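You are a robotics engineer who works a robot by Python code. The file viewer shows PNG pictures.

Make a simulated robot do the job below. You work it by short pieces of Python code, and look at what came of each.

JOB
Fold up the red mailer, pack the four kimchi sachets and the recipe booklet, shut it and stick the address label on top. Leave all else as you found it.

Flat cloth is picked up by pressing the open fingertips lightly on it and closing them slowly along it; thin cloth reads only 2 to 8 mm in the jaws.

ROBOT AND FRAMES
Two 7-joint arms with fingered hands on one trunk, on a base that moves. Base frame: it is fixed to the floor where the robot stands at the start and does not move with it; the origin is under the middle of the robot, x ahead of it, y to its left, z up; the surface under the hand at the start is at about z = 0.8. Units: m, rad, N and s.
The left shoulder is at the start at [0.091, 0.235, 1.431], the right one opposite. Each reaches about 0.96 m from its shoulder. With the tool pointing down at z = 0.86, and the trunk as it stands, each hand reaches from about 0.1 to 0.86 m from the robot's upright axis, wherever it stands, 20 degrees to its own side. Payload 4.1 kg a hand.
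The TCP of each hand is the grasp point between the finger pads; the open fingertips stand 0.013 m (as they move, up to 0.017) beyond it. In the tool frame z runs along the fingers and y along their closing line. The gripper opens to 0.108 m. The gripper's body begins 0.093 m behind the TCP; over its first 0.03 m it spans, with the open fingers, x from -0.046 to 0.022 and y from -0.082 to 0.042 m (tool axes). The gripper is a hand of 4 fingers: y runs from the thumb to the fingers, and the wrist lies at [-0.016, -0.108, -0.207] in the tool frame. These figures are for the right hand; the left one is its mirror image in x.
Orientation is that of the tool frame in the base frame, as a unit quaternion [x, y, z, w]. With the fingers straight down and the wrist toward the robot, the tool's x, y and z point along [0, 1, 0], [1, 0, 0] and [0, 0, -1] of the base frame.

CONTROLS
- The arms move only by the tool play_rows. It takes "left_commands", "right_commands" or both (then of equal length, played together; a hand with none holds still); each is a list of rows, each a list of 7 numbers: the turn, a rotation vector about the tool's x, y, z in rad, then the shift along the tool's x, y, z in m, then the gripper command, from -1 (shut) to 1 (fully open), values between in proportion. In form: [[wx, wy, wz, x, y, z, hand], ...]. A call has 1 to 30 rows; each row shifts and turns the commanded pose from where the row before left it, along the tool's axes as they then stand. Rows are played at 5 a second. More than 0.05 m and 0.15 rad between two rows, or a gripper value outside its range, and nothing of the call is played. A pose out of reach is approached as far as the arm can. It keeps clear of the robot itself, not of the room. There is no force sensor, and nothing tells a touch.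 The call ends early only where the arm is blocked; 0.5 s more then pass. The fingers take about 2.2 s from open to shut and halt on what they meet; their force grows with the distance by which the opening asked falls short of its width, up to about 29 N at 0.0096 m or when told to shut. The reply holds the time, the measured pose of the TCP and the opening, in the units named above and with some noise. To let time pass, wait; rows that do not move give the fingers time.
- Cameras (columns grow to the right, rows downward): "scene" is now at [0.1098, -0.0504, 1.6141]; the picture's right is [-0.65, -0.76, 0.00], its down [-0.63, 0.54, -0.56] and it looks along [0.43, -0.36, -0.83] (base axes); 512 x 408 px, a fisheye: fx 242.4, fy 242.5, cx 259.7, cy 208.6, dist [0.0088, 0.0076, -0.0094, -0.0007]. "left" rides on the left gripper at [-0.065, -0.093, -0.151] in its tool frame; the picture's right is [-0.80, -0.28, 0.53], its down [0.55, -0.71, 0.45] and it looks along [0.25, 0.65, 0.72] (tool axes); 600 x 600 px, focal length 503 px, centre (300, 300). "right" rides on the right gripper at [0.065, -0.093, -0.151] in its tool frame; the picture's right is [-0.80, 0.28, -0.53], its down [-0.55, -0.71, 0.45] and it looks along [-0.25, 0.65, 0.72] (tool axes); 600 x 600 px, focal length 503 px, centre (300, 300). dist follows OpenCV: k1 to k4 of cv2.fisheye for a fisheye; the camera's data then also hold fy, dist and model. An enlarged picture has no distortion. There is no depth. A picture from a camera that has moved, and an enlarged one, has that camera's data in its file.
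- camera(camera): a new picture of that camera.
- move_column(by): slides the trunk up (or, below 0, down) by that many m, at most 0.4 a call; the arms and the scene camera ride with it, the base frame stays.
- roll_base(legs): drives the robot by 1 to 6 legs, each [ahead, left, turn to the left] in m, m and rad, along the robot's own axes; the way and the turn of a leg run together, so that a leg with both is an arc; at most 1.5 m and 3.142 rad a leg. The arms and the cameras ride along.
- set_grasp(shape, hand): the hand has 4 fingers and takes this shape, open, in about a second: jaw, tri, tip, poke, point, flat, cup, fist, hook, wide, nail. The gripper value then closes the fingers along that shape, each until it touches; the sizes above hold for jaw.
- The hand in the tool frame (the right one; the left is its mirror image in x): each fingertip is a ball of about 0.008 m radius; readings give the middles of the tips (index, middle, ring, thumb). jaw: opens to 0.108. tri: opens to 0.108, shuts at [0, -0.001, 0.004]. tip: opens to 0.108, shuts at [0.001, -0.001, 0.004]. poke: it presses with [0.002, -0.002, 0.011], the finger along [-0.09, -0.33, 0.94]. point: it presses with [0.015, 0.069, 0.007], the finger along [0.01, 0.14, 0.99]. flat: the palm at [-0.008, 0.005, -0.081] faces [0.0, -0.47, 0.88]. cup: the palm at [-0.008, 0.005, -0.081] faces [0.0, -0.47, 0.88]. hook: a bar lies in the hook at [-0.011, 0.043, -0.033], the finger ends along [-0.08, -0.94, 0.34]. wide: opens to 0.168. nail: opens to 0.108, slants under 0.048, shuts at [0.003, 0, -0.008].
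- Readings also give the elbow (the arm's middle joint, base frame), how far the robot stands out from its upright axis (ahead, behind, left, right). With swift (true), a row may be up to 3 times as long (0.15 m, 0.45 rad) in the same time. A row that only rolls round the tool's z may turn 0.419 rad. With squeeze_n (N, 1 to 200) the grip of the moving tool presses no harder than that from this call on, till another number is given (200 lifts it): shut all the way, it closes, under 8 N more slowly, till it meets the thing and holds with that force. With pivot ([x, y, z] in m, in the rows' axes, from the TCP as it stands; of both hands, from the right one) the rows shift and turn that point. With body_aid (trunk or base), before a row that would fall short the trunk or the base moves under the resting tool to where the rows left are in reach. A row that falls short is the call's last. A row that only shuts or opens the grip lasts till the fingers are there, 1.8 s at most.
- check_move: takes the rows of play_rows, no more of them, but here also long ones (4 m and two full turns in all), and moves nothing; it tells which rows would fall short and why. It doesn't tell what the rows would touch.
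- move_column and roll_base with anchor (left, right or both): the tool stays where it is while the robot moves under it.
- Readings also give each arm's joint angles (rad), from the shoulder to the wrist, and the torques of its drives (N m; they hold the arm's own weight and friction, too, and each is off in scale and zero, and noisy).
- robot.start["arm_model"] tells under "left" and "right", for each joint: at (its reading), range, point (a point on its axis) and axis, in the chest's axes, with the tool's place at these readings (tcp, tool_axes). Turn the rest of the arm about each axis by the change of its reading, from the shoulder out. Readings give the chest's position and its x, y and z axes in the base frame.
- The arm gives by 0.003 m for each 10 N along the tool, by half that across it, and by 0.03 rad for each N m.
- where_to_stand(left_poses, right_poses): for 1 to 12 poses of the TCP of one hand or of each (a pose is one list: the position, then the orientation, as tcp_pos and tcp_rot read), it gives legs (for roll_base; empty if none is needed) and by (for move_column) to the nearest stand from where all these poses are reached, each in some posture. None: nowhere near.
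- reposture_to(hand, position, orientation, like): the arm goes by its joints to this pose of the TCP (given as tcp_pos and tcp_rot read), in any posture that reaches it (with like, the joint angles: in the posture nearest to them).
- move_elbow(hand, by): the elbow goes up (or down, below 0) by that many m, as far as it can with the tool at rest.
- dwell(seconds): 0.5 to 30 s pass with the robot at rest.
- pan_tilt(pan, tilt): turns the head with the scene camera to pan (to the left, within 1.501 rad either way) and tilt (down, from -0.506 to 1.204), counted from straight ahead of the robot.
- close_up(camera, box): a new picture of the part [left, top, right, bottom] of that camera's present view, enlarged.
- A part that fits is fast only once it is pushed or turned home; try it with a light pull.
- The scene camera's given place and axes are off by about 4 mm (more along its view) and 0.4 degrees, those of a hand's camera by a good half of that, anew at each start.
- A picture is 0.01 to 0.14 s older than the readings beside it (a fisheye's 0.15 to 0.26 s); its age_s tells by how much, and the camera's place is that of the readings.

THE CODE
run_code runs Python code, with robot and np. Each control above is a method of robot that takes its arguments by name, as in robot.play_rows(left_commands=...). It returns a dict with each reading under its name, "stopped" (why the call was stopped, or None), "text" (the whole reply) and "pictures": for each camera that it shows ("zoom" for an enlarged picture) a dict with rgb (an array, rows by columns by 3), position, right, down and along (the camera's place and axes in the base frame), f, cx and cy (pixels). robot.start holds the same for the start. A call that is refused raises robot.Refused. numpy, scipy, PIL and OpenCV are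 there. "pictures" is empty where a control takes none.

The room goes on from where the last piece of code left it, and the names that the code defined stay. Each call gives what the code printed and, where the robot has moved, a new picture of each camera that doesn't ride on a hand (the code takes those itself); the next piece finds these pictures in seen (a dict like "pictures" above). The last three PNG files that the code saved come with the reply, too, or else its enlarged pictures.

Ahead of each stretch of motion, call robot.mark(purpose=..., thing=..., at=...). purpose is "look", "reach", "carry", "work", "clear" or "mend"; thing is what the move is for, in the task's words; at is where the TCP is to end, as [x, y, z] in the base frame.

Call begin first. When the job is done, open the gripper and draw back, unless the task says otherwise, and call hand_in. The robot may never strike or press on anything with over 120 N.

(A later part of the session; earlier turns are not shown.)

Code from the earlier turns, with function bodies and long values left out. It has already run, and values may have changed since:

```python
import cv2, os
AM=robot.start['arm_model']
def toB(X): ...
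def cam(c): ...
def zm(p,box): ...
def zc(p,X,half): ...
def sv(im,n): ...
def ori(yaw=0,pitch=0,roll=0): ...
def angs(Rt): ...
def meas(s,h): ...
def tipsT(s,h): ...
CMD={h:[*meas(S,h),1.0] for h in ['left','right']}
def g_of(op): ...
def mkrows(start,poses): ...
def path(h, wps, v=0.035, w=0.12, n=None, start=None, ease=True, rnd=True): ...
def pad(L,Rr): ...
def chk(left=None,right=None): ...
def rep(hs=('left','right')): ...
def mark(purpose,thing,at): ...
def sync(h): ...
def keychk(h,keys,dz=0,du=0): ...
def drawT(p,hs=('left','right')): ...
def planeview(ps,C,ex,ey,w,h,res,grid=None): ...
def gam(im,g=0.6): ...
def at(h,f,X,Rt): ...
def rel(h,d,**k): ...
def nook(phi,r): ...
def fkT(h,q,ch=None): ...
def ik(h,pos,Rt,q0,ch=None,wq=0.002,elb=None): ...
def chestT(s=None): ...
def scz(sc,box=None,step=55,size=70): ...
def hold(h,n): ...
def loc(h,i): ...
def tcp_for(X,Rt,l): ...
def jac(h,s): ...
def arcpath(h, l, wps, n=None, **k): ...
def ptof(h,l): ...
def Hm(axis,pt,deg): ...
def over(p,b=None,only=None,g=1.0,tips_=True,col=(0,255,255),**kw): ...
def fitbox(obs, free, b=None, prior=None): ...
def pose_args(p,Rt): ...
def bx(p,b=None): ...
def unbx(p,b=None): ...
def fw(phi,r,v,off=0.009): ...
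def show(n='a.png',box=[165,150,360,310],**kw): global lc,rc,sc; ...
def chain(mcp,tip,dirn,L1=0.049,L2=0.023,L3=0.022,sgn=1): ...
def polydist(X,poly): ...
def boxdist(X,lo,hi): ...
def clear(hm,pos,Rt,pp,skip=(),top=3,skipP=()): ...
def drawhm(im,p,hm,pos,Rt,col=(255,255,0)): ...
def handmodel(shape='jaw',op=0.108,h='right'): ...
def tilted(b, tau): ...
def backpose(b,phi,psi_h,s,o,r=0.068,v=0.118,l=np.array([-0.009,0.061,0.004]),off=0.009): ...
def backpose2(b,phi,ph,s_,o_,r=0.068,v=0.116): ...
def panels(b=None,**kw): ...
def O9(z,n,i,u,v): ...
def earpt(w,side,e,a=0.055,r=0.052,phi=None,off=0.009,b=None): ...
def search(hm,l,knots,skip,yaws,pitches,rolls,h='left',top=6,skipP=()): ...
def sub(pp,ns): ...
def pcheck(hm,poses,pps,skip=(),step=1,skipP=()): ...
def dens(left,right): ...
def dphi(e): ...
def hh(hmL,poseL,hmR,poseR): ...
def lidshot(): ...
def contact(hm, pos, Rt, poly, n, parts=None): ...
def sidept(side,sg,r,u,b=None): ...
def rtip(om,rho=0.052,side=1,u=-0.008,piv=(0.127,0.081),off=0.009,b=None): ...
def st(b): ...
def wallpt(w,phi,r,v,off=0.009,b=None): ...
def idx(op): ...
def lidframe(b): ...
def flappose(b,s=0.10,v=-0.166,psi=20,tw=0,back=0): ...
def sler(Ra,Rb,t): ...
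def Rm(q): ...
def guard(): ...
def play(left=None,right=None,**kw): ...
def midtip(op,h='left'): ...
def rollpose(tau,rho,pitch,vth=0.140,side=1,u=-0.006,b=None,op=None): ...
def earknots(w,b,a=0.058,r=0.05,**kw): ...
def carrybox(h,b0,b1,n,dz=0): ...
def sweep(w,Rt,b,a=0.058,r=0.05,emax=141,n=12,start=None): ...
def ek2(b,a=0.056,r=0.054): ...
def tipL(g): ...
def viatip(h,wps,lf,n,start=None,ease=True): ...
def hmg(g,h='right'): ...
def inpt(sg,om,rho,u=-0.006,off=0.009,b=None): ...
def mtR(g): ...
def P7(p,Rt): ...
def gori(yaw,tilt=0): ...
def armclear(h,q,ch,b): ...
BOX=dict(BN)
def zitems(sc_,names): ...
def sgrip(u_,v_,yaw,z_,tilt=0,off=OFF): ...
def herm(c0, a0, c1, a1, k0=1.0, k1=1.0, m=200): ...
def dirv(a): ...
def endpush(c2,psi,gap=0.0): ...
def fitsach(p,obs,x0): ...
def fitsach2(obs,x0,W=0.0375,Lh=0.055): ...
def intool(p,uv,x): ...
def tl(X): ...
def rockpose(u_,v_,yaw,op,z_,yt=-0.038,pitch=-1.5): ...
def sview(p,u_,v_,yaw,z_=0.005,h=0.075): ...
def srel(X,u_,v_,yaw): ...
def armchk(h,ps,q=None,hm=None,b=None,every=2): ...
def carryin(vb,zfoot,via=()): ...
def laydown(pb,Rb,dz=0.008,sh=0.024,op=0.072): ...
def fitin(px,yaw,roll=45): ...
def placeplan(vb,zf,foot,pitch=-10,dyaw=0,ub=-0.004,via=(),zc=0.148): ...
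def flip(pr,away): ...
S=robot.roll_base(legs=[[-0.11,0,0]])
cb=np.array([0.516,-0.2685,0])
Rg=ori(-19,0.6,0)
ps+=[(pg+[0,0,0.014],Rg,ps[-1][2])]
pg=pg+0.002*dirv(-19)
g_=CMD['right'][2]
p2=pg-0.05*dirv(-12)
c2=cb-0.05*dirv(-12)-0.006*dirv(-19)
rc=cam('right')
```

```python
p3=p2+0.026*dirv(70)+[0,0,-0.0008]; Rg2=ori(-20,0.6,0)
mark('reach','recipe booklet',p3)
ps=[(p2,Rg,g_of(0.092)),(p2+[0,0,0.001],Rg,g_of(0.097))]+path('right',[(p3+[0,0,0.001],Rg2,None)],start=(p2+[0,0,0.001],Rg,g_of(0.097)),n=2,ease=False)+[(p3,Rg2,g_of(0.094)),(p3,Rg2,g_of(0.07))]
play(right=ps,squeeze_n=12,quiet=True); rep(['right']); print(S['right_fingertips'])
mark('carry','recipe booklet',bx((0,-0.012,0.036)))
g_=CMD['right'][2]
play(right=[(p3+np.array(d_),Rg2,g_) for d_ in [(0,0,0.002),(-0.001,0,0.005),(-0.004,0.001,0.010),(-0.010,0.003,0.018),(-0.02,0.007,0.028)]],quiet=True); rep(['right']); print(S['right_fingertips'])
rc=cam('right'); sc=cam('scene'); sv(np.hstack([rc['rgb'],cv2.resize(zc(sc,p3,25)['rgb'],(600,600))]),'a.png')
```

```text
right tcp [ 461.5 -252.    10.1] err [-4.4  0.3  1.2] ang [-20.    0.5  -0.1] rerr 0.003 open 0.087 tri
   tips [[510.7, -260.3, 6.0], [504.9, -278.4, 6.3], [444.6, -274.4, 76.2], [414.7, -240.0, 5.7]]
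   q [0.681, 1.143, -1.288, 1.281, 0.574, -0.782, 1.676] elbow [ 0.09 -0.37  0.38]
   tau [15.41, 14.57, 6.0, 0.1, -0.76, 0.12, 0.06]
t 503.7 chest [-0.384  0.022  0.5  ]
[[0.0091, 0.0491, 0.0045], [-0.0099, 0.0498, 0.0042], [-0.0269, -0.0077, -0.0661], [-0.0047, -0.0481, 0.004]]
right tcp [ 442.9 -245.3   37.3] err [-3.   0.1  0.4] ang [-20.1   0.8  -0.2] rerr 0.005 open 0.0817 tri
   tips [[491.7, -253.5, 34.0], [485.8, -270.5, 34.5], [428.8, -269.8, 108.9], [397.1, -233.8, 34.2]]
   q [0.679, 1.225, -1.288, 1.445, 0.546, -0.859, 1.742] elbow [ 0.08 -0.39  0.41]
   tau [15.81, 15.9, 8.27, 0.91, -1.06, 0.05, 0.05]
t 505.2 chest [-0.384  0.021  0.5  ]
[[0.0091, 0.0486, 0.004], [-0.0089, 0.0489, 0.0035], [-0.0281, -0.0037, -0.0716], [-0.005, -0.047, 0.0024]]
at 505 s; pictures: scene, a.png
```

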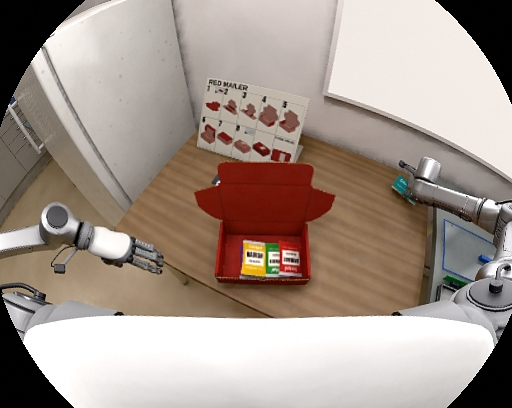

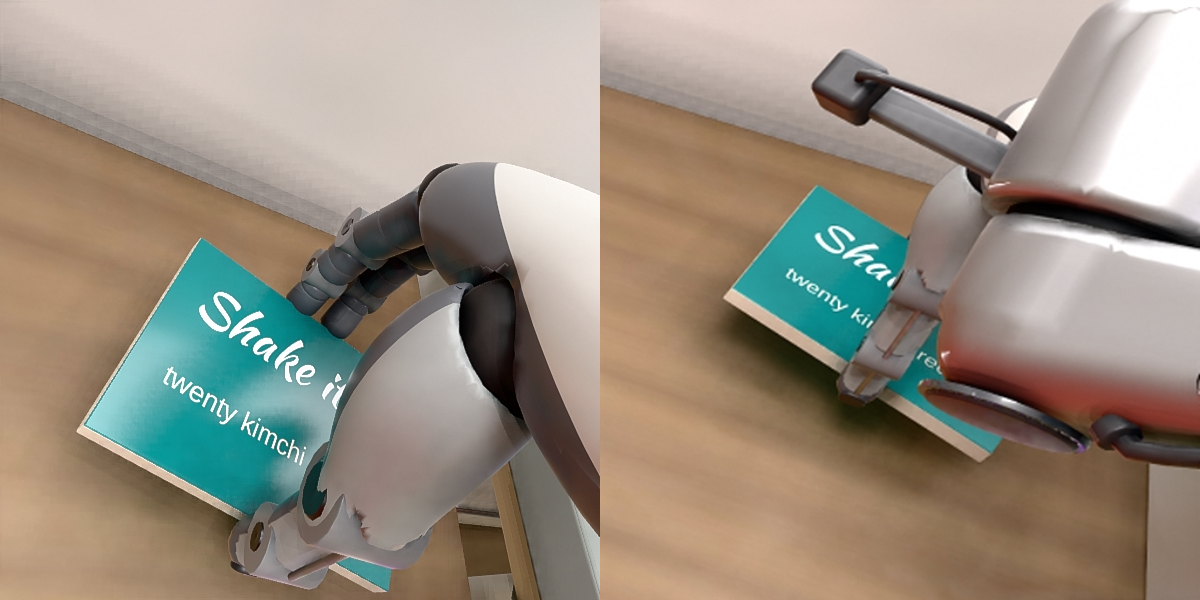

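```python
pT,Rt_=meas(S,'right')
c_,Rs=fitsach2([(rc,(-1,1),(202,238),1),(rc,(-1,-1),(84,425),1),(rc,(1,-1),(390,586),1)],[pT[0],pT[1],pT[2]-0.005,-110,0,0],W=0.0425,Lh=0.0605)
print('top centre in tool',((Rt_.T@(c_-pT))*1000).round(1))
Rb=ori(BOX['th']+88,0.6,0); pb=bx((-0.003,-0.012,0.0365)); zc_=0.118
wps=[((0.36,-0.21,0.075),ori(5,0.6,0),None),((0.17,-0.145,0.11),ori(60,0.6,0),None),(bx((-0.022,-0.24,zc_)),ori(100,0.6,0),None),(bx((-0.012,-0.14,zc_)),Rb,None),(pb*[1,1,0]+[0,0,zc_-0.008]-0.01*dirv(114),None,None),(pb+[0,0,0.04],None,None),(pb,None,None)]
ps=path('right',wps,v=0.036,w=0.12)
print(len(ps)); armchk('right',ps,every=4); r_=chk(right=ps)
pp=panels(BOX)
for i in range(12,len(ps),2):
    p,Rt,g=ps[i]; X=np.array([p+Rt@np.array([a*0.0605,b*0.0425,0.011]) for a in np.linspace(-1,1,5) for b in np.linspace(-1,1,5)])
    print(i,min((round(float(polydist(X,poly).min()),3),n_) for n_,poly in pp.items() if not n_.startswith('slot') and n_!='base'),end=' ')
```

```text
centre [ 444.7 -248.9   33.3] yaw,pitch,roll [-109.2    0.7    2.4] res [ 0. -0.  0. -0.  0. -0.]
[[504.7, -205.8, 35.8], [424.6, -177.8, 32.2], [464.9, -320.1, 34.3], [384.7, -292.1, 30.7]]
top centre in tool [-2.8  3.   4.1]
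31
0 [ 444. -244.   38.] e0.0000 q4 1.42 (0.278, 'dR') [(26.3, 'i2', 'table'), (79.8, 'r0', 'table2')]
4 [ 390. -222.   62.] e0.0000 q4 1.67 (0.258, 'dR') [(50.1, 'i2', 'table'), (117.0, 'r2', 'table2')]
8 [ 296. -188.   87.] e0.0000 q4 1.94 (0.251, 'dR') [(75.3, 'i2', 'table'), (163.0, 't2', 'table2')]
12 [ 201. -156.  104.] e0.0000 q4 2.12 (0.253, 'dR') [(92.7, 'i2', 'table'), (169.8, 'i0', 'dR')]
16 [ 115. -104.  114.] e0.0000 q4 2.28 (0.223, 'dR') [(82.9, 'i0', 'dR'), (102.1, 'i2', 'table')]
20 [ 40. -27. 118.] e0.0000 q4 2.38 (0.154, 'dR') [(42.7, 'i2', 'aR'), (42.7, 'i2', 'sR')]
24 [-11. 106. 113.] e0.0000 q4 2.35 (0.059, 'T') [(24.5, 't2', 'aR'), (24.5, 't2', 'bR')]
28 [-32. 158.  50.] e0.0000 q4 2.18 (0.03, 'L') [(36.5, 'i2', 'base'), (38.5, 'i2', 'table')]
30 [-32. 158.  36.] e0.0000 q4 2.15 (0.029, 'L') [(22.9, 'i2', 'base'), (24.9, 'i2', 'table')]
every row is in reach
right fingertips at the last pose, as now bent (base frame): [[0.536, -0.281, 0.835], [0.554, -0.278, 0.835], [0.581, -0.328, 0.91], [0.565, -0.373, 0.835]]
12 (0.149, 'dR') 14 (0.123, 'dR') 16 (0.114, 'dR') 18 (0.079, 'aR') 20 (0.039, 'aR') 22 (0.028, 'aR') 24 (0.025, 'aR') 26 (0.025, 'F') 28 (0.02, 'F') 30 (0.019, 'F')
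at 505 s; pictures: scene
```

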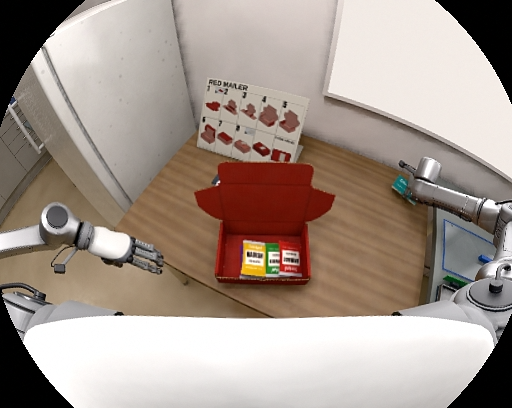

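```python
ps=path('right',wps,n=29)
play(right=ps,quiet=True); rep(['right']); print(S['right_fingertips'])
show('a.png',box=[170,130,360,320])
```

```text
right tcp [-33.9 158.9  37.4] err [-1.5  1.   0.9] ang [1.135e+02 7.000e-01 1.000e-01] rerr 0.009 open 0.0817 tri
   tips [[-61.2, 199.5, 34.5], [-45.3, 207.3, 34.5], [-6.3, 165.9, 108.9], [-10.6, 117.8, 34.4]]
   q [1.117, 0.808, -1.967, 2.175, 0.325, -0.457, 0.679] elbow [ 0.16 -0.21  0.4 ]
   tau [16.06, 5.04, 6.08, 5.74, -0.91, 0.77, -0.03]
t 512.3 chest [-0.386  0.023  0.499]
[[0.0088, 0.0481, 0.0035], [-0.0089, 0.0489, 0.0035], [-0.0281, -0.0037, -0.0716], [-0.005, -0.047, 0.0024]]
at 512 s; pictures: scene, a.png
```

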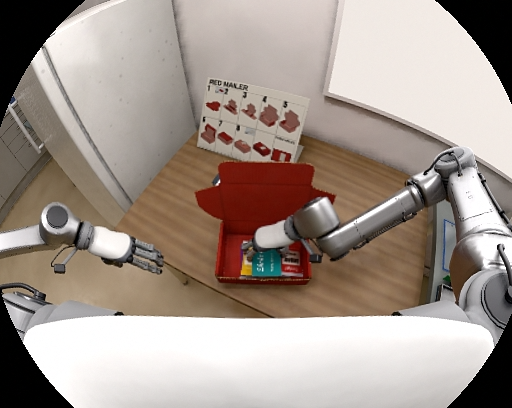

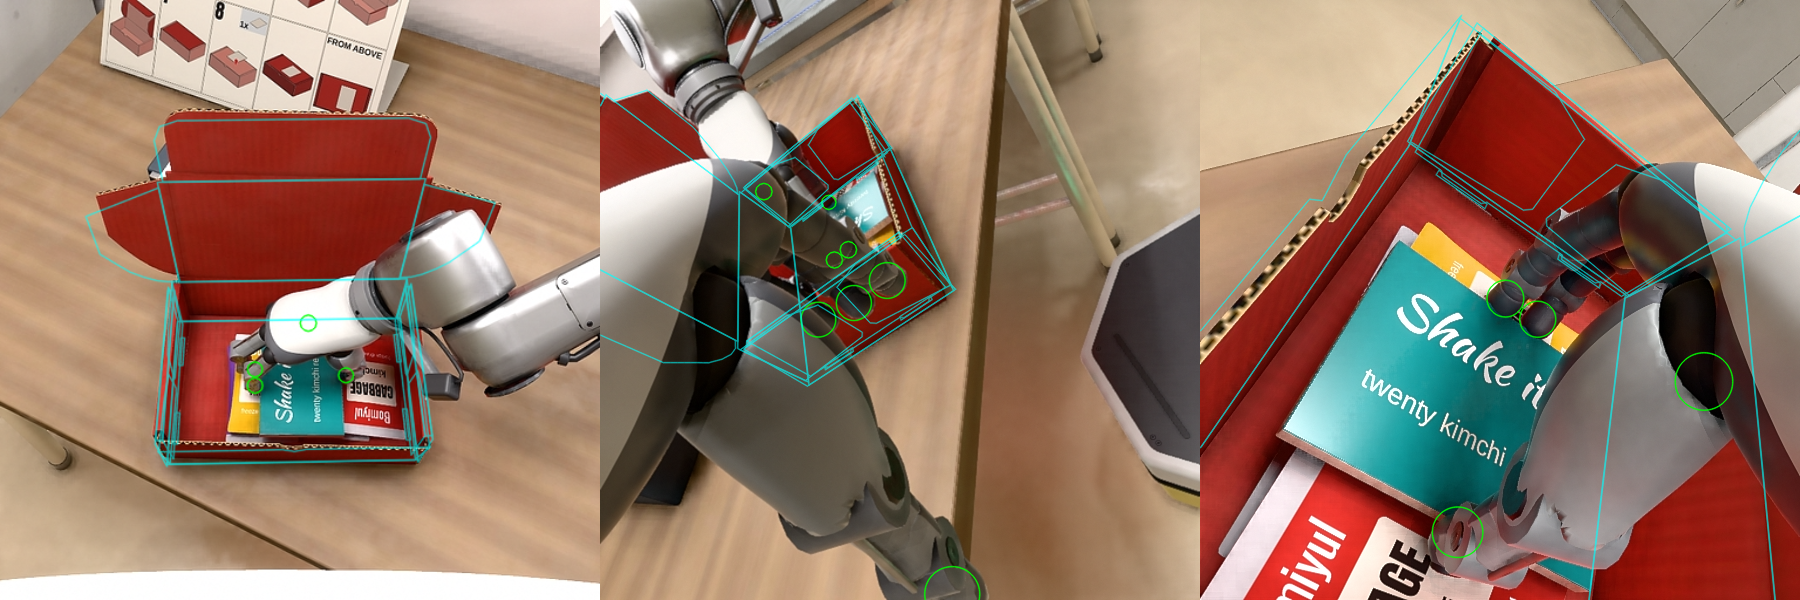

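```python
mark('clear','recipe booklet',pb+[0,0,0.085])
g_=CMD['right'][2]; p_=pb-[0,0,0.004]
ps=[(p_,Rb,g_),(p_,Rb,g_of(0.09)),(p_,Rb,g_of(0.1)),(p_+[0,0,0.002],Rb,g_of(0.102))]
ps+=path('right',[(p_+[0,0,0.035],None,None),(p_+[0,0,0.088]-0.015*dirv(114),None,g_of(0.098))],start=ps[-1],n=5)
play(right=ps,quiet=True); rep(['right'])
show('a.png',box=[170,130,360,320])
```

```text
right tcp [-28.2 146.7 122.6] err [-1.9  2.5  2.1] ang [ 1.135e+02  8.000e-01 -1.000e-01] rerr 0.010 open 0.0975 tri
   tips [[-59.8, 193.3, 118.5], [-42.6, 203.7, 119.3], [-0.5, 150.3, 182.6], [-0.0, 98.1, 118.6]]
   q [1.311, 0.925, -2.002, 2.365, 0.408, -0.471, 0.721] elbow [ 0.17 -0.22  0.48]
   tau [16.8, 5.49, 5.98, 4.8, -0.82, 0.7, 0.02]
t 515.3 chest [-0.386  0.023  0.499]
at 515 s; pictures: scene, a.png
```

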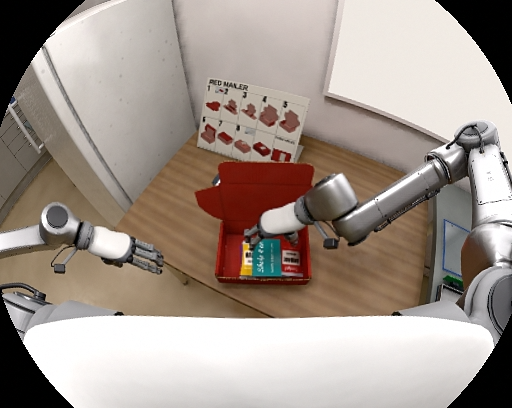

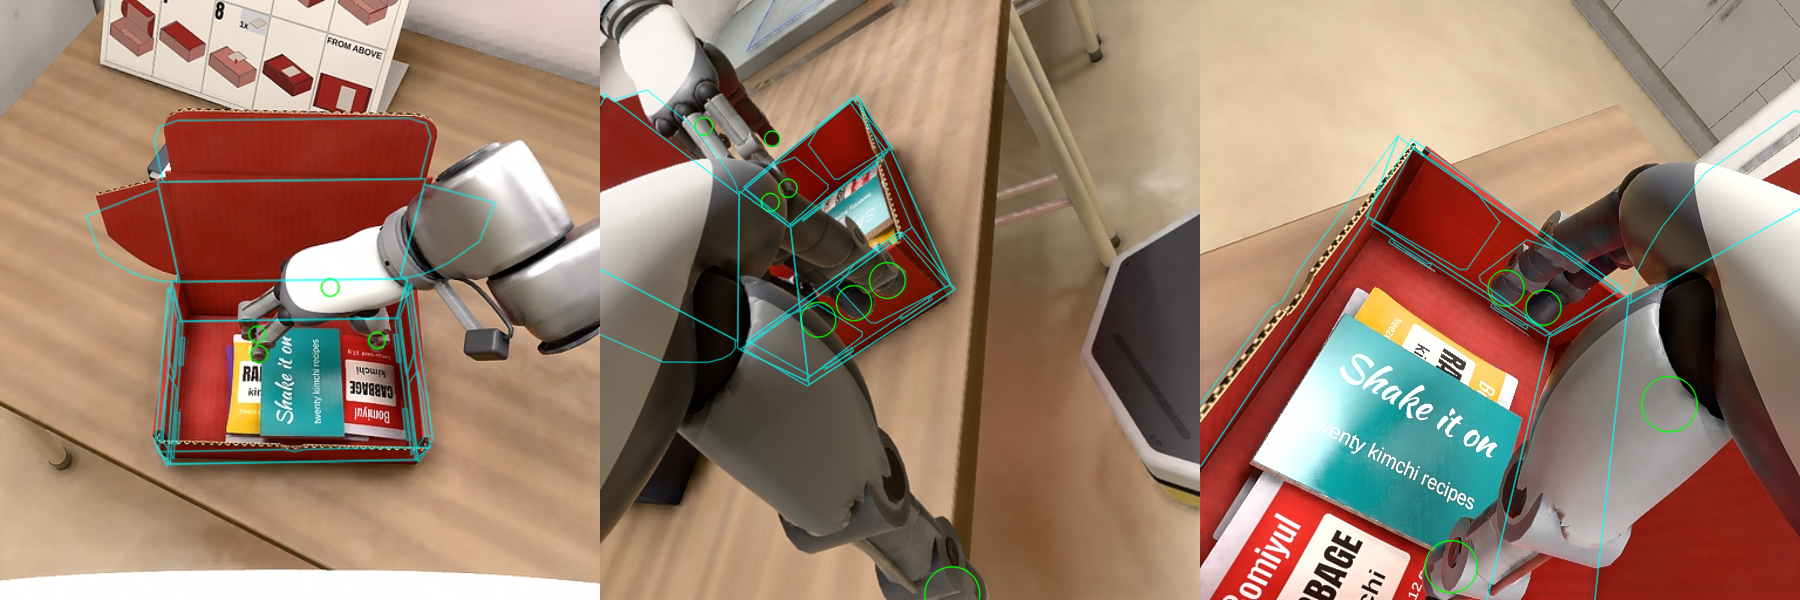

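```python
sc=cam('scene'); zcard=zm(sc,[192,72,308,188]); zb=zm(sc,[190,150,340,300])
sv(cv2.resize(zcard['rgb'],(1024,1024),interpolation=cv2.INTER_CUBIC),'a.png'); sv(cv2.resize(gam(zb['rgb'],0.8),(1024,1024),interpolation=cv2.INTER_CUBIC),'b.png')
```

```text
at 515 s; pictures: a.png, b.png
```

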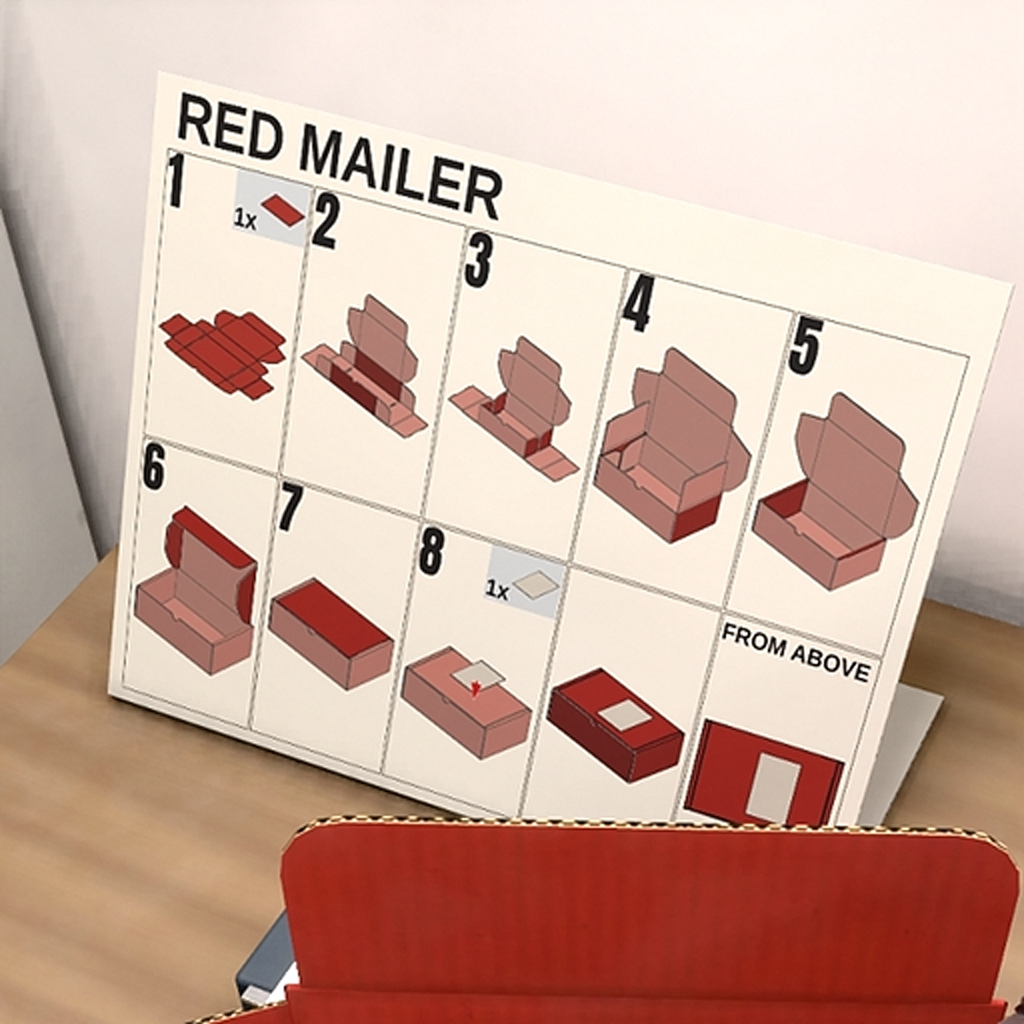

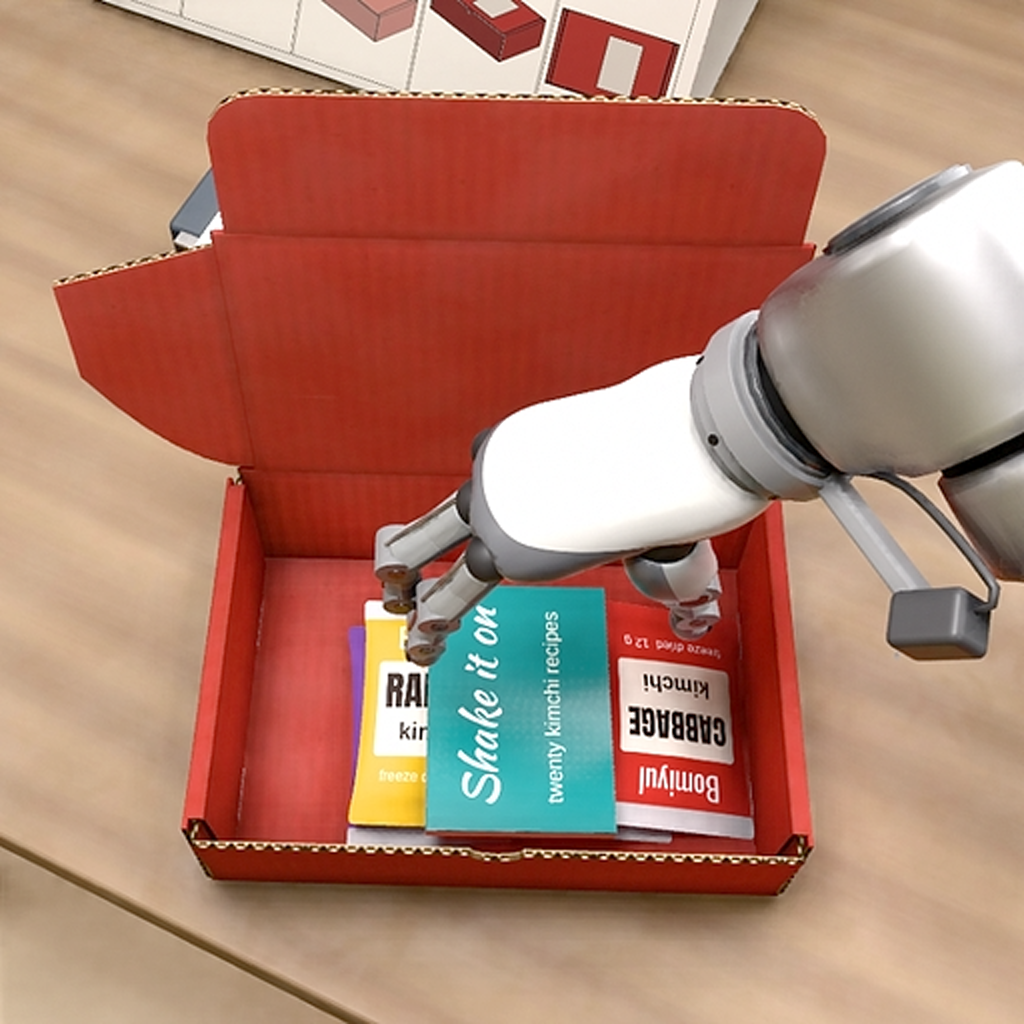

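```python
ob=[('L',1,213,232),('L',2,814,246),('dL',6,55,287),('dL',5,80,376),('sL',1,183,828),('sR',1,813,836),('sL',2,228,480),('base',3,210,879),('base',0,783,895),('F',1,197,843),('F',5,803,860),('L',0,240,467),('T',3,240,95),('T',4,785,102)]
b_=fitbox([(zb,n_,i,x/2,y/2) for n_,i,x,y in ob],['u','v','th','F','B','L','dL','T'])
rc=cam('right'); lc=cam('left')
sv(np.hstack([cv2.resize(over(zb,b=b_),(600,600)),over(lc,b=b_),over(rc,b=b_)]),'a.png')
```

```text
{'u': -0.0317, 'v': 0.1704, 'th': 23.9, 'F': 84.1, 'B': 84.8, 'L': 0.4, 'dL': 0.4, 'T': 1.7} res mm [2.1 1.  2.5 0.8 1.1 2.8 0.5 1.  3.  2.5 1.3 6.2 5.1 3.5]
at 515 s; pictures: a.png
```

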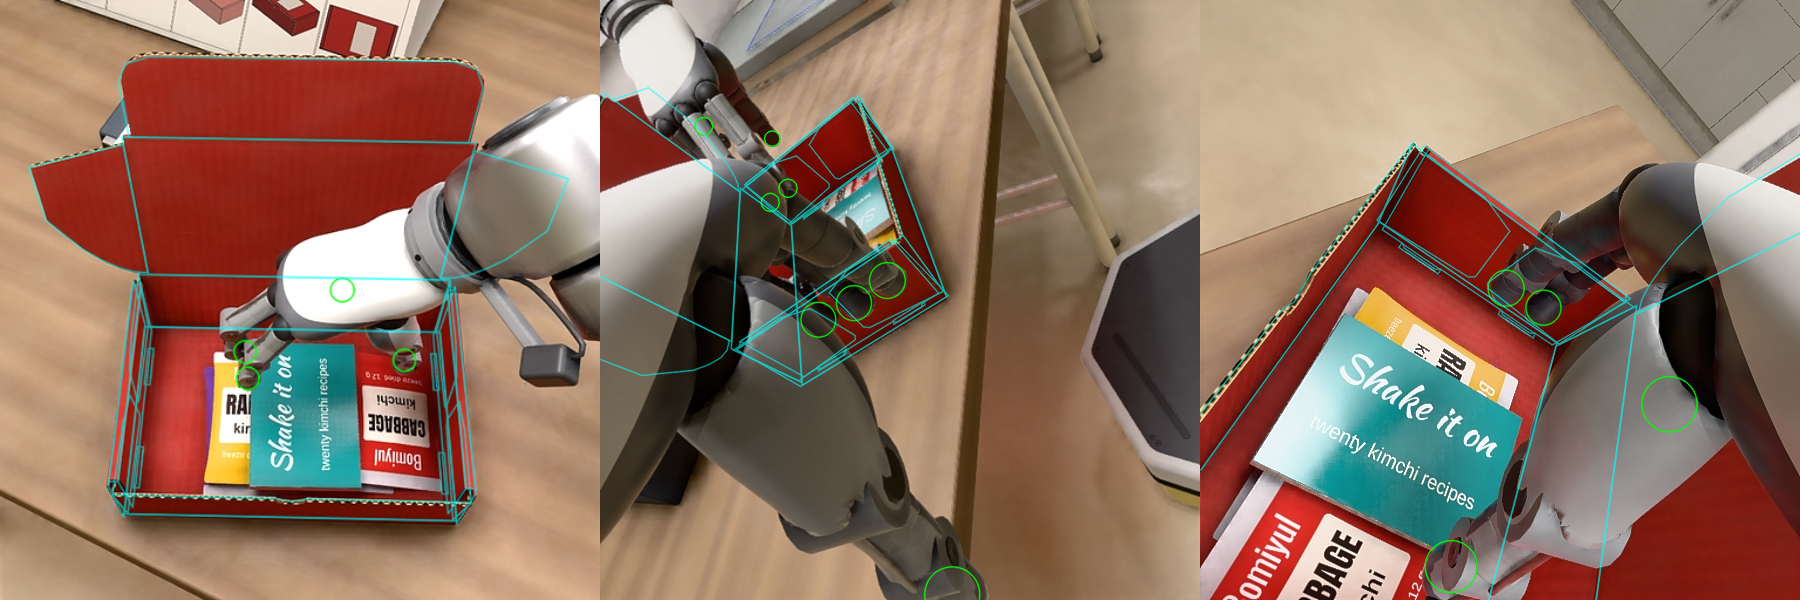

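```python
BOX.update(b_); BOX['dR']=0.5; BOX['dL']=0.5
UP=np.array([0,0,1.0])
def flappt(b,sg,s,d):
    o,er,ev,n=lidframe(b); ph_=np.radians(b['dL' if sg>0 else 'dR']); return o+s*er+sg*0.1173*ev+d*(sg*ev*np.cos(ph_)-n*np.sin(ph_))
def sideori(b,sg,chi,tw):
    eu=dirv(b['th']); ev=dirv(b['th']+90); c_=np.radians(chi); t_=np.radians(tw)
    fo=sg*ev*np.cos(c_)-eu*np.sin(c_); y=eu*np.cos(c_)+sg*ev*np.sin(c_); z=-fo*np.cos(t_)-UP*np.sin(t_)
    return np.c_[np.cross(y,z),y,z]
def tuckpt(b,r,v=0,off=0):
    o,er,ev,n=lidframe(b); t_=np.radians(b['T']); return o+0.16*er+v*ev+r*(er*np.cos(t_)-n*np.sin(t_))+off*(n*np.cos(t_)+er*np.sin(t_))
def trimodel(op,h='right'):
    # measured finger lines; op = opening
    y=op/2+0.008; k=op/0.108; C=[]
    C+=[('i',[(0.013,0.034,-0.085),(0.012,0.027+0.021*k,-0.038),(0.010,0.014+0.042*k,-0.012),(0.009,y,0.004)],0.0095)]
    C+=[('m',[(-0.012,0.040,-0.088),(-0.011,0.043+0.022*k,-0.038),(-0.010,0.024+0.045*k,-0.010),(-0.009,y,0.004)],0.0095)]
    C+=[('r',[(-0.037,0.036,-0.085),(-0.032,0.030,-0.042),(-0.028,0.003,-0.044),(-0.027,-0.006,-0.066)],0.0095)]
    C+=[('t',[(0.002,-0.035,-0.104),(0.0,-0.040-0.012*k,-0.046),(-0.002,-0.022-0.033*k,-0.016),(-0.005*k,-y,0.002)],0.0105)]
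    N=[];Pp=[];Rr=[]
    for n_,pts,r_ in C:
        for i,(a,b) in enumerate(zip(pts,pts[1:])):
            for t_ in np.linspace(0,1,7): N.append(n_+str(i)); Pp.append(np.array(a)*(1-t_)+np.array(b)*t_); Rr.append(0.019 if (n_,i)==('t',0) and t_<0.8 else r_ if i<2 else r_+(0.008-r_)*t_)
    N0,P0,R0_=handmodel('jaw',0.02,'right'); k_=np.isin(N0,['palm','heel','wrist','cam'])
    N=np.r_[N,N0[k_]]; Pp=np.r_[np.array(Pp),P0[k_]]; Rr=np.r_[Rr,R0_[k_]]
    if h=='left': Pp[:,0]*=-1
    return N,Pp,Rr
PIN=np.array([0,0,0.003])
def stageA(b0,s=0.106,d=0.049,Lend=52,tw0=12,tw1=12,chi1=62):
    K=[(b0['dR'],10,b0['L'],tw0),(15,30,b0['L'],tw0),(35,46,b0['L'],tw0),(65,57,b0['L']+2,tw0),(92,chi1,max(b0['L']+6,14),tw0),(102,chi1,24,tw0),(103,chi1,38,(tw0+tw1)/2),(101,chi1,Lend,tw1)]
    out=[]
    for ph_,chi,L_,tw in K:
        b=dict(b0,dL=ph_,dR=ph_,L=L_); e={}
        for h,sg in (('left',1),('right',-1)):
            Rt=sideori(b,sg,chi,tw); e[h]=(flappt(b,sg,s,d)-Rt@PIN,Rt,-1.0)
        out.append((b,e))
    return out
b1=dict(BOX,T=58,L=4)
for tw1 in (8,18):
  print('tw',tw1)
  for b,e in stageA(b1,tw1=tw1):
    p,Rt,g=e['right']; print(b['dR'],b['L'],(unbx(p)*1000).round(0),'wrist',(unbx(p+Rt@[-0.016,-0.108,-0.207])*1000).round(0),clear(trimodel(0.004),p,Rt,panels(b),skipP=('dR',),top=3))
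```

```text
tw 8
0.5 4 [  90. -169.  187.] wrist [ -53. -353.  214.] [(39.9, 'i2', 'L'), (61.1, 'i2', 'T'), (97.9, 'm2', 'B')]
15 4 [  76. -167.  187.] wrist [-120. -291.  214.] [(39.4, 't2', 'L'), (62.0, 'i2', 'T'), (97.8, 'm2', 'sR')]
35 4 [  60. -159.  187.] wrist [-163. -225.  215.] [(40.1, 't2', 'L'), (61.2, 'i2', 'T'), (96.2, 'm2', 'aR')]
65 6 [  40. -140.  186.] wrist [-192. -161.  214.] [(36.7, 'i2', 'L'), (57.3, 'i2', 'T'), (86.9, 'r1', 'aR')]
92 14 [  21. -117.  178.] wrist [-211. -118.  205.] [(31.9, 'i2', 'L'), (52.9, 'i2', 'T'), (71.5, 'r1', 'aR')]
102 24 [   6. -108.  166.] wrist [-226. -110.  193.] [(29.3, 'i2', 'L'), (50.7, 'i1', 'T'), (57.8, 'r1', 'aR')]
103 38 [ -12. -108.  144.] wrist [-245. -109.  164.] [(28.2, 'i2', 'L'), (34.5, 'r1', 'aR'), (34.5, 'r1', 'sR')]
101 52 [ -25. -109.  118.] wrist [-258. -111.  131.] [(7.8, 'r1', 'aR'), (7.8, 'r1', 'sR'), (9.8, 'r1', 'eFR')]
tw 18
0.5 4 [  90. -169.  187.] wrist [ -53. -353.  214.] [(39.9, 'i2', 'L'), (61.1, 'i2', 'T'), (97.9, 'm2', 'B')]
15 4 [  76. -167.  187.] wrist [-120. -291.  214.] [(39.4, 't2', 'L'), (62.0, 'i2', 'T'), (97.8, 'm2', 'sR')]
35 4 [  60. -159.  187.] wrist [-163. -225.  215.] [(40.1, 't2', 'L'), (61.2, 'i2', 'T'), (96.2, 'm2', 'aR')]
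65 6 [  40. -140.  186.] wrist [-192. -161.  214.] [(36.7, 'i2', 'L'), (57.3, 'i2', 'T'), (86.9, 'r1', 'aR')]
92 14 [  21. -117.  178.] wrist [-211. -118.  205.] [(31.9, 'i2', 'L'), (52.9, 'i2', 'T'), (71.5, 'r1', 'aR')]
102 24 [   6. -108.  166.] wrist [-226. -110.  193.] [(29.3, 'i2', 'L'), (50.7, 'i1', 'T'), (57.8, 'r1', 'aR')]
103 38 [ -12. -108.  144.] wrist [-243. -108.  182.] [(27.8, 'i2', 'L'), (35.1, 't0', 'T'), (39.1, 'r1', 'aR')]
101 52 [ -24. -109.  119.] wrist [-253. -109.  167.] [(12.6, 't0', 'T'), (16.9, 'r1', 'aR'), (16.9, 'r1', 'sR')]
at 515 s; pictures: none, as the robot has not moved
```

```python
c0,Rc=chestT(); print('chest in box',unbx(c0).round(3))
def track(h,poses,q,ch,verbose=True,every=1,elbz=None):
    lo,hi=np.array(AM[h]['range']).T; out=[]
    for i,(p,Rt,g) in enumerate(poses):
        q,e,el=ik(h,p,Rt,q,ch); out.append((q,e,el))
        if verbose and (i%every==0 or i==len(poses)-1): print('  ',i,q.round(2),'e%.3f'%e,'lim %.2f'%min((q-lo).min(),(hi-q).min()),'elb',unbx(el).round(2))
    return q
def tuckstage(b0,h='right',r=0.054,v=0.0):
    K=[(b0['T'],b0['L'],10),(12,b0['L']+1,30),(32,b0['L']+4,50),(60,b0['L']+8,68),(85,b0['L']+10,78),(105,b0['L']+11,82)]
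    out=[]
    for T_,L_,pit in K:
        b=dict(b0,T=T_,L=L_); Rt=ori(b['th'],pit,0); out.append((b,(tuckpt(b,r,v)-Rt@PIN,Rt,-1.0)))
    return out
for back,dz_ in ((0.13,0),):
    ch=(c0-back*Rc[:,0]+[0,0,dz_],Rc)
    TS=tuckstage(BOX); A_=stageA(b1,tw1=15)
    for h in ('right','left'):
        sg=1 if h=='left' else -1
        print(h,'tuck'); q=np.array(S[h+'_joint angles'])
        st_=(CMD[h][0]-back*Rc[:,0],CMD[h][1],1.0)
        q=track(h,path(h,[(TS[0][1][0]+[0,0,0.04],TS[0][1][1],None)],start=st_,n=10),q,ch,every=5)
        q=track(h,[t[1] for t in TS],q,ch)
        print(h,'to flap'); q2=track(h,path(h,[A_[0][1][h]],start=TS[-1][1],n=10),q,ch,every=3)
        print(h,'flaps'); track(h,[a[1][h] for a in A_],q2,ch)
```

```text
chest in box [-0.384  0.009  0.499]
right tuck
   0 [ 1.31  0.95 -1.98  2.36  0.42 -0.47  0.74] e0.000 lim 0.15 elb [-0.11 -0.44  0.49]
   5 [ 1.35  0.93 -1.62  2.37  0.47 -1.12  1.48] e0.000 lim 0.14 elb [-0.1  -0.43  0.51]
   9 [ 1.52  0.77 -1.48  2.17  0.72 -1.53  1.84] e0.000 lim 0.34 elb [-0.06 -0.36  0.55]
   0 [ 1.46  0.74 -1.53  2.15  0.63 -1.51  1.87] e0.000 lim 0.36 elb [-0.06 -0.35  0.52]
   1 [ 1.4   0.69 -1.7   2.23  0.16 -1.72  2.02] e0.000 lim 0.28 elb [-0.06 -0.34  0.49]
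   2 [ 1.34  0.57 -1.93  2.19 -0.28 -1.99  2.11] e0.000 lim 0.02 elb [-0.05 -0.31  0.45]
   3 [ 1.02  0.49 -1.85  1.98 -0.87 -2.01  1.88] e0.000 lim 0.00 elb [-0.1  -0.32  0.33]
   4 [ 0.93  0.45 -1.86  1.8  -1.09 -2.01  1.91] e0.000 lim 0.00 elb [-0.12 -0.32  0.29]
   5 [ 0.89  0.43 -1.88  1.68 -1.16 -2.01  1.97] e0.000 lim 0.00 elb [-0.13 -0.31  0.28]
right to flap
   0 [ 0.89  0.46 -1.87  1.72 -1.14 -1.98  2.02] e0.000 lim 0.03 elb [-0.13 -0.32  0.28]
   3 [ 0.87  0.8  -1.81  1.97 -0.98 -1.59  2.61] e0.000 lim 0.40 elb [-0.16 -0.44  0.33]
   6 [ 0.28  0.95 -0.91  1.89 -1.08 -0.45  3.  ] e0.000 lim 0.00 elb [-0.32 -0.52  0.28]
   9 [ 0.14  0.78 -0.5   1.65 -0.83  0.26  2.99] e0.000 lim 0.01 elb [-0.36 -0.49  0.23]
right flaps
   0 [ 0.14  0.78 -0.5   1.65 -0.83  0.26  2.99] e0.000 lim 0.01 elb [-0.36 -0.49  0.23]
   1 [ 0.06  0.79 -0.63  1.89 -0.8  -0.31  2.95] e0.000 lim 0.06 elb [-0.39 -0.49  0.22]
   2 [-0.    0.64 -0.68  2.   -0.84 -0.71  2.83] e0.000 lim 0.17 elb [-0.41 -0.44  0.18]
   3 [-0.04  0.46 -0.72  2.02 -0.97 -0.94  2.77] e0.000 lim 0.24 elb [-0.43 -0.38  0.15]
   4 [-0.07  0.35 -0.77  2.   -1.09 -1.04  2.77] e0.000 lim 0.23 elb [-0.45 -0.34  0.13]
   5 [-0.1   0.35 -0.79  1.98 -1.15 -1.04  2.82] e0.000 lim 0.19 elb [-0.46 -0.34  0.13]
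   6 [-0.14  0.36 -0.82  1.96 -1.19 -1.04  2.85] e0.000 lim 0.15 elb [-0.48 -0.34  0.14]
   7 [-0.17  0.37 -0.83  1.92 -1.23 -1.03  2.9 ] e0.000 lim 0.10 elb [-0.49 -0.35  0.14]
left tuck
   0 [ 0.12  1.7  -0.84  2.23 -0.97  0.56  1.66] e0.000 lim 0.29 elb [-0.43  0.63  0.53]
   5 [ 0.42  0.16  0.06  2.32 -2.6   1.93  3.  ] e0.000 lim 0.00 elb [-0.26  0.3   0.17]
   9 [ 0.66 -0.11  0.14  1.97 -2.86  1.73  3.  ] e0.100 lim 0.00 elb [-0.2   0.19  0.21]
   0 [ 0.57 -0.12  0.11  1.96 -2.86  1.63  3.  ] e0.097 lim 0.00 elb [-0.22  0.19  0.19]
   1 [ 0.31 -0.13 -0.01  2.13 -2.86  1.22  3.  ] e0.087 lim 0.00 elb [-0.31  0.19  0.15]
   2 [-0.17 -0.4  -0.2   2.11 -2.86  0.42  2.48] e0.046 lim 0.00 elb [-0.47  0.09  0.15]
   3 [-0.32 -0.38 -0.36  1.99 -2.86 -0.06  2.39] e0.000 lim 0.00 elb [-0.52  0.09  0.16]
   4 [-0.26 -0.22 -0.41  1.85 -2.86 -0.38  2.51] e0.000 lim 0.00 elb [-0.51  0.15  0.13]
   5 [-0.22 -0.16 -0.42  1.75 -2.86 -0.54  2.55] e0.000 lim 0.00 elb [-0.5   0.17  0.13]
left to flap
   0 [-0.22 -0.15 -0.41  1.77 -2.82 -0.48  2.58] e0.000 lim 0.04 elb [-0.5   0.18  0.13]
   3 [-0.19 -0.09 -0.2   1.94 -2.42  0.11  2.81] e0.000 lim 0.19 elb [-0.49  0.21  0.12]
   6 [ 0.   -0.19  0.28  1.86 -2.12  0.88  3.  ] e0.000 lim 0.00 elb [-0.42  0.18  0.12]
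   9 [ 0.47 -0.4   1.07  1.65 -2.31  1.62  3.  ] e0.000 lim 0.00 elb [-0.28  0.12  0.18]
left flaps
   0 [ 0.47 -0.4   1.07  1.65 -2.31  1.62  3.  ] e0.000 lim 0.00 elb [-0.28  0.12  0.18]
   1 [ 0.09 -0.4   0.62  1.75 -2.03  1.04  3.  ] e0.027 lim 0.00 elb [-0.39  0.12  0.14]
   2 [-0.17 -0.4   0.25  1.83 -1.94  0.51  3.  ] e0.030 lim 0.00 elb [-0.47  0.11  0.14]
   3 [-0.33 -0.4  -0.    1.86 -1.94  0.14  3.  ] e0.027 lim 0.00 elb [-0.52  0.1   0.15]
   4 [-0.33 -0.22 -0.42  1.94 -1.17 -0.47  2.3 ] e0.000 lim 0.18 elb [-0.54  0.15  0.14]
   5 [-0.39 -0.24 -0.43  1.91 -1.29 -0.42  2.4 ] e0.000 lim 0.16 elb [-0.55  0.14  0.14]
   6 [-0.44 -0.23 -0.42  1.89 -1.38 -0.38  2.5 ] e0.000 lim 0.17 elb [-0.57  0.14  0.15]
   7 [-0.47 -0.19 -0.42  1.86 -1.49 -0.37  2.63] e0.000 lim 0.21 elb [-0.58  0.15  0.15]
at 515 s; pictures: none, as the robot has not moved
```

```python
rng=np.random.default_rng(1)
def families(h,poses,ch,nseed=40,top=6):
    lo,hi=np.array(AM[h]['range']).T; res=[]
    for k in range(nseed):
        q=lo+(hi-lo)*rng.uniform(0.15,0.85,7); q[:4]=np.array([0.4,1.0,-1.2,1.9])+rng.normal(0,0.4,4)
        qs=[]; ok=True
        for p,Rt,g in poses:
            q,e,el=ik(h,p,Rt,q,ch)
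            if e>0.002: ok=False; break
            qs.append((q,el))
        if ok:
            Q=np.array([a for a,_ in qs]); res.append((min((Q-lo).min(),(hi-Q).min()),np.abs(np.diff(Q,axis=0)).sum(),Q[0],Q[-1],unbx(qs[0][1]),unbx(qs[-1][1]),np.abs(Q[:,5]).min()))
    res.sort(key=lambda r:-r[0])
    for r in res[:top]: print('m%.2f trav %.1f'%r[:2],r[2].round(2),r[3].round(2),'elb',r[4].round(2),r[5].round(2),'minq6 %.2f'%r[6])
    return res
ch=(c0-0.13*Rc[:,0],Rc)
print('flaps right'); FR=families('right',[a[1]['right'] for a in A_],ch,top=10)
print('tuck right'); TR=families('right',[t[1] for t in TS],ch,top=8)
```

```text
flaps right
m0.31 trav 4.9 [ 0.18  0.9  -0.69  1.81 -0.    0.06  2.25] [-0.44 -0.06 -0.44  1.89 -1.41 -0.49  2.68] elb [-0.35 -0.51  0.26] [-0.58 -0.19  0.14] minq6 0.06
m0.19 trav 5.3 [ 0.19  0.9  -0.69  1.83  0.09  0.04  2.16] [-0.49 -0.18 -0.36  1.89 -1.45 -0.35  2.63] elb [-0.35 -0.51  0.26] [-0.59 -0.14  0.15] minq6 0.04
m0.19 trav 4.5 [ 0.7   1.22 -1.29  2.01  1.97  0.39  0.66] [ 0.53  0.72 -1.41  2.27  2.39  1.8  -0.11] elb [-0.25 -0.55  0.41] [-0.24 -0.44  0.25] minq6 0.39
m0.19 trav 4.5 [ 0.68  1.22 -1.26  2.01  1.98  0.38  0.64] [ 0.5   0.72 -1.39  2.27  2.38  1.78 -0.13] elb [-0.25 -0.55  0.41] [-0.25 -0.44  0.24] minq6 0.38
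m0.19 trav 4.5 [ 0.64  1.21 -1.19  2.01  2.    0.34  0.6 ] [ 0.46  0.72 -1.35  2.27  2.36  1.75 -0.16] elb [-0.26 -0.56  0.4 ] [-0.26 -0.44  0.23] minq6 0.34
m0.19 trav 4.5 [ 0.6   1.2  -1.13  2.01  2.03  0.3   0.56] [ 0.42  0.72 -1.3   2.27  2.35  1.71 -0.19] elb [-0.27 -0.56  0.39] [-0.27 -0.44  0.23] minq6 0.30
m0.18 trav 4.4 [ 0.53  1.18 -1.02  2.    2.09  0.23  0.47] [ 0.35  0.7  -1.23  2.28  2.32  1.65 -0.24] elb [-0.28 -0.56  0.38] [-0.3  -0.44  0.22] minq6 0.23
m0.18 trav 4.2 [ 0.46  1.15 -0.9   1.98  2.25  0.15  0.3 ] [ 0.24  0.68 -1.12  2.28  2.29  1.55 -0.31] elb [-0.29 -0.55  0.36] [-0.33 -0.44  0.2 ] minq6 0.15
m0.18 trav 4.0 [ 0.43  1.13 -0.83  1.96  2.4   0.1   0.13] [ 0.16  0.64 -1.03  2.28  2.26  1.47 -0.37] elb [-0.29 -0.55  0.35] [-0.36 -0.43  0.19] minq6 0.10
m0.17 trav 4.5 [ 0.75  1.23 -1.35  2.01  1.95  0.43  0.68] [ 0.56  0.72 -1.45  2.27  2.41  1.83 -0.08] elb [-0.24 -0.55  0.42] [-0.23 -0.44  0.25] minq6 0.43
tuck right
m0.17 trav 5.9 [ 0.64 -0.19 -0.4   1.93 -0.36 -1.84  0.46] [ 0.26  0.35 -1.08  1.67 -1.76 -1.25  1.88] elb [-0.21 -0.11  0.21] [-0.32 -0.33  0.15] minq6 1.10
m0.14 trav 4.1 [ 0.93  0.42 -0.91  2.07  0.27 -1.87  1.26] [ 0.71  0.45 -1.65  1.67 -1.33 -1.8   1.89] elb [-0.11 -0.3   0.31] [-0.18 -0.33  0.24] minq6 1.72
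m0.12 trav 5.5 [ 0.68 -0.06 -0.51  1.95 -0.23 -1.88  0.62] [ 0.34  0.38 -1.18  1.67 -1.68 -1.35  1.86] elb [-0.19 -0.16  0.21] [-0.29 -0.33  0.16] minq6 1.23
m0.12 trav 4.0 [ 1.    0.49 -0.99  2.09  0.35 -1.83  1.37] [ 0.79  0.44 -1.75  1.68 -1.26 -1.89  1.92] elb [-0.09 -0.32  0.34] [-0.16 -0.33  0.25] minq6 1.78
m0.11 trav 5.3 [ 0.69 -0.01 -0.54  1.97 -0.19 -1.9   0.68] [ 0.37  0.4  -1.22  1.67 -1.65 -1.39  1.86] elb [-0.18 -0.17  0.22] [-0.28 -0.34  0.17] minq6 1.28
m0.11 trav 4.4 [ 0.85  0.31 -0.8   2.04  0.15 -1.9   1.1 ] [ 0.62  0.45 -1.53  1.67 -1.42 -1.69  1.87] elb [-0.12 -0.27  0.28] [-0.2  -0.34  0.21] minq6 1.62
m0.10 trav 5.2 [ 0.71  0.03 -0.57  1.97 -0.15 -1.9   0.73] [ 0.4   0.4  -1.25  1.67 -1.62 -1.42  1.86] elb [-0.17 -0.18  0.22] [-0.27 -0.34  0.17] minq6 1.32
m0.10 trav 4.5 [ 0.83  0.28 -0.77  2.04  0.12 -1.91  1.06] [ 0.59  0.45 -1.49  1.67 -1.45 -1.65  1.87] elb [-0.13 -0.26  0.27] [-0.21 -0.34  0.21] minq6 1.58
at 515 s; pictures: none, as the robot has not moved
```

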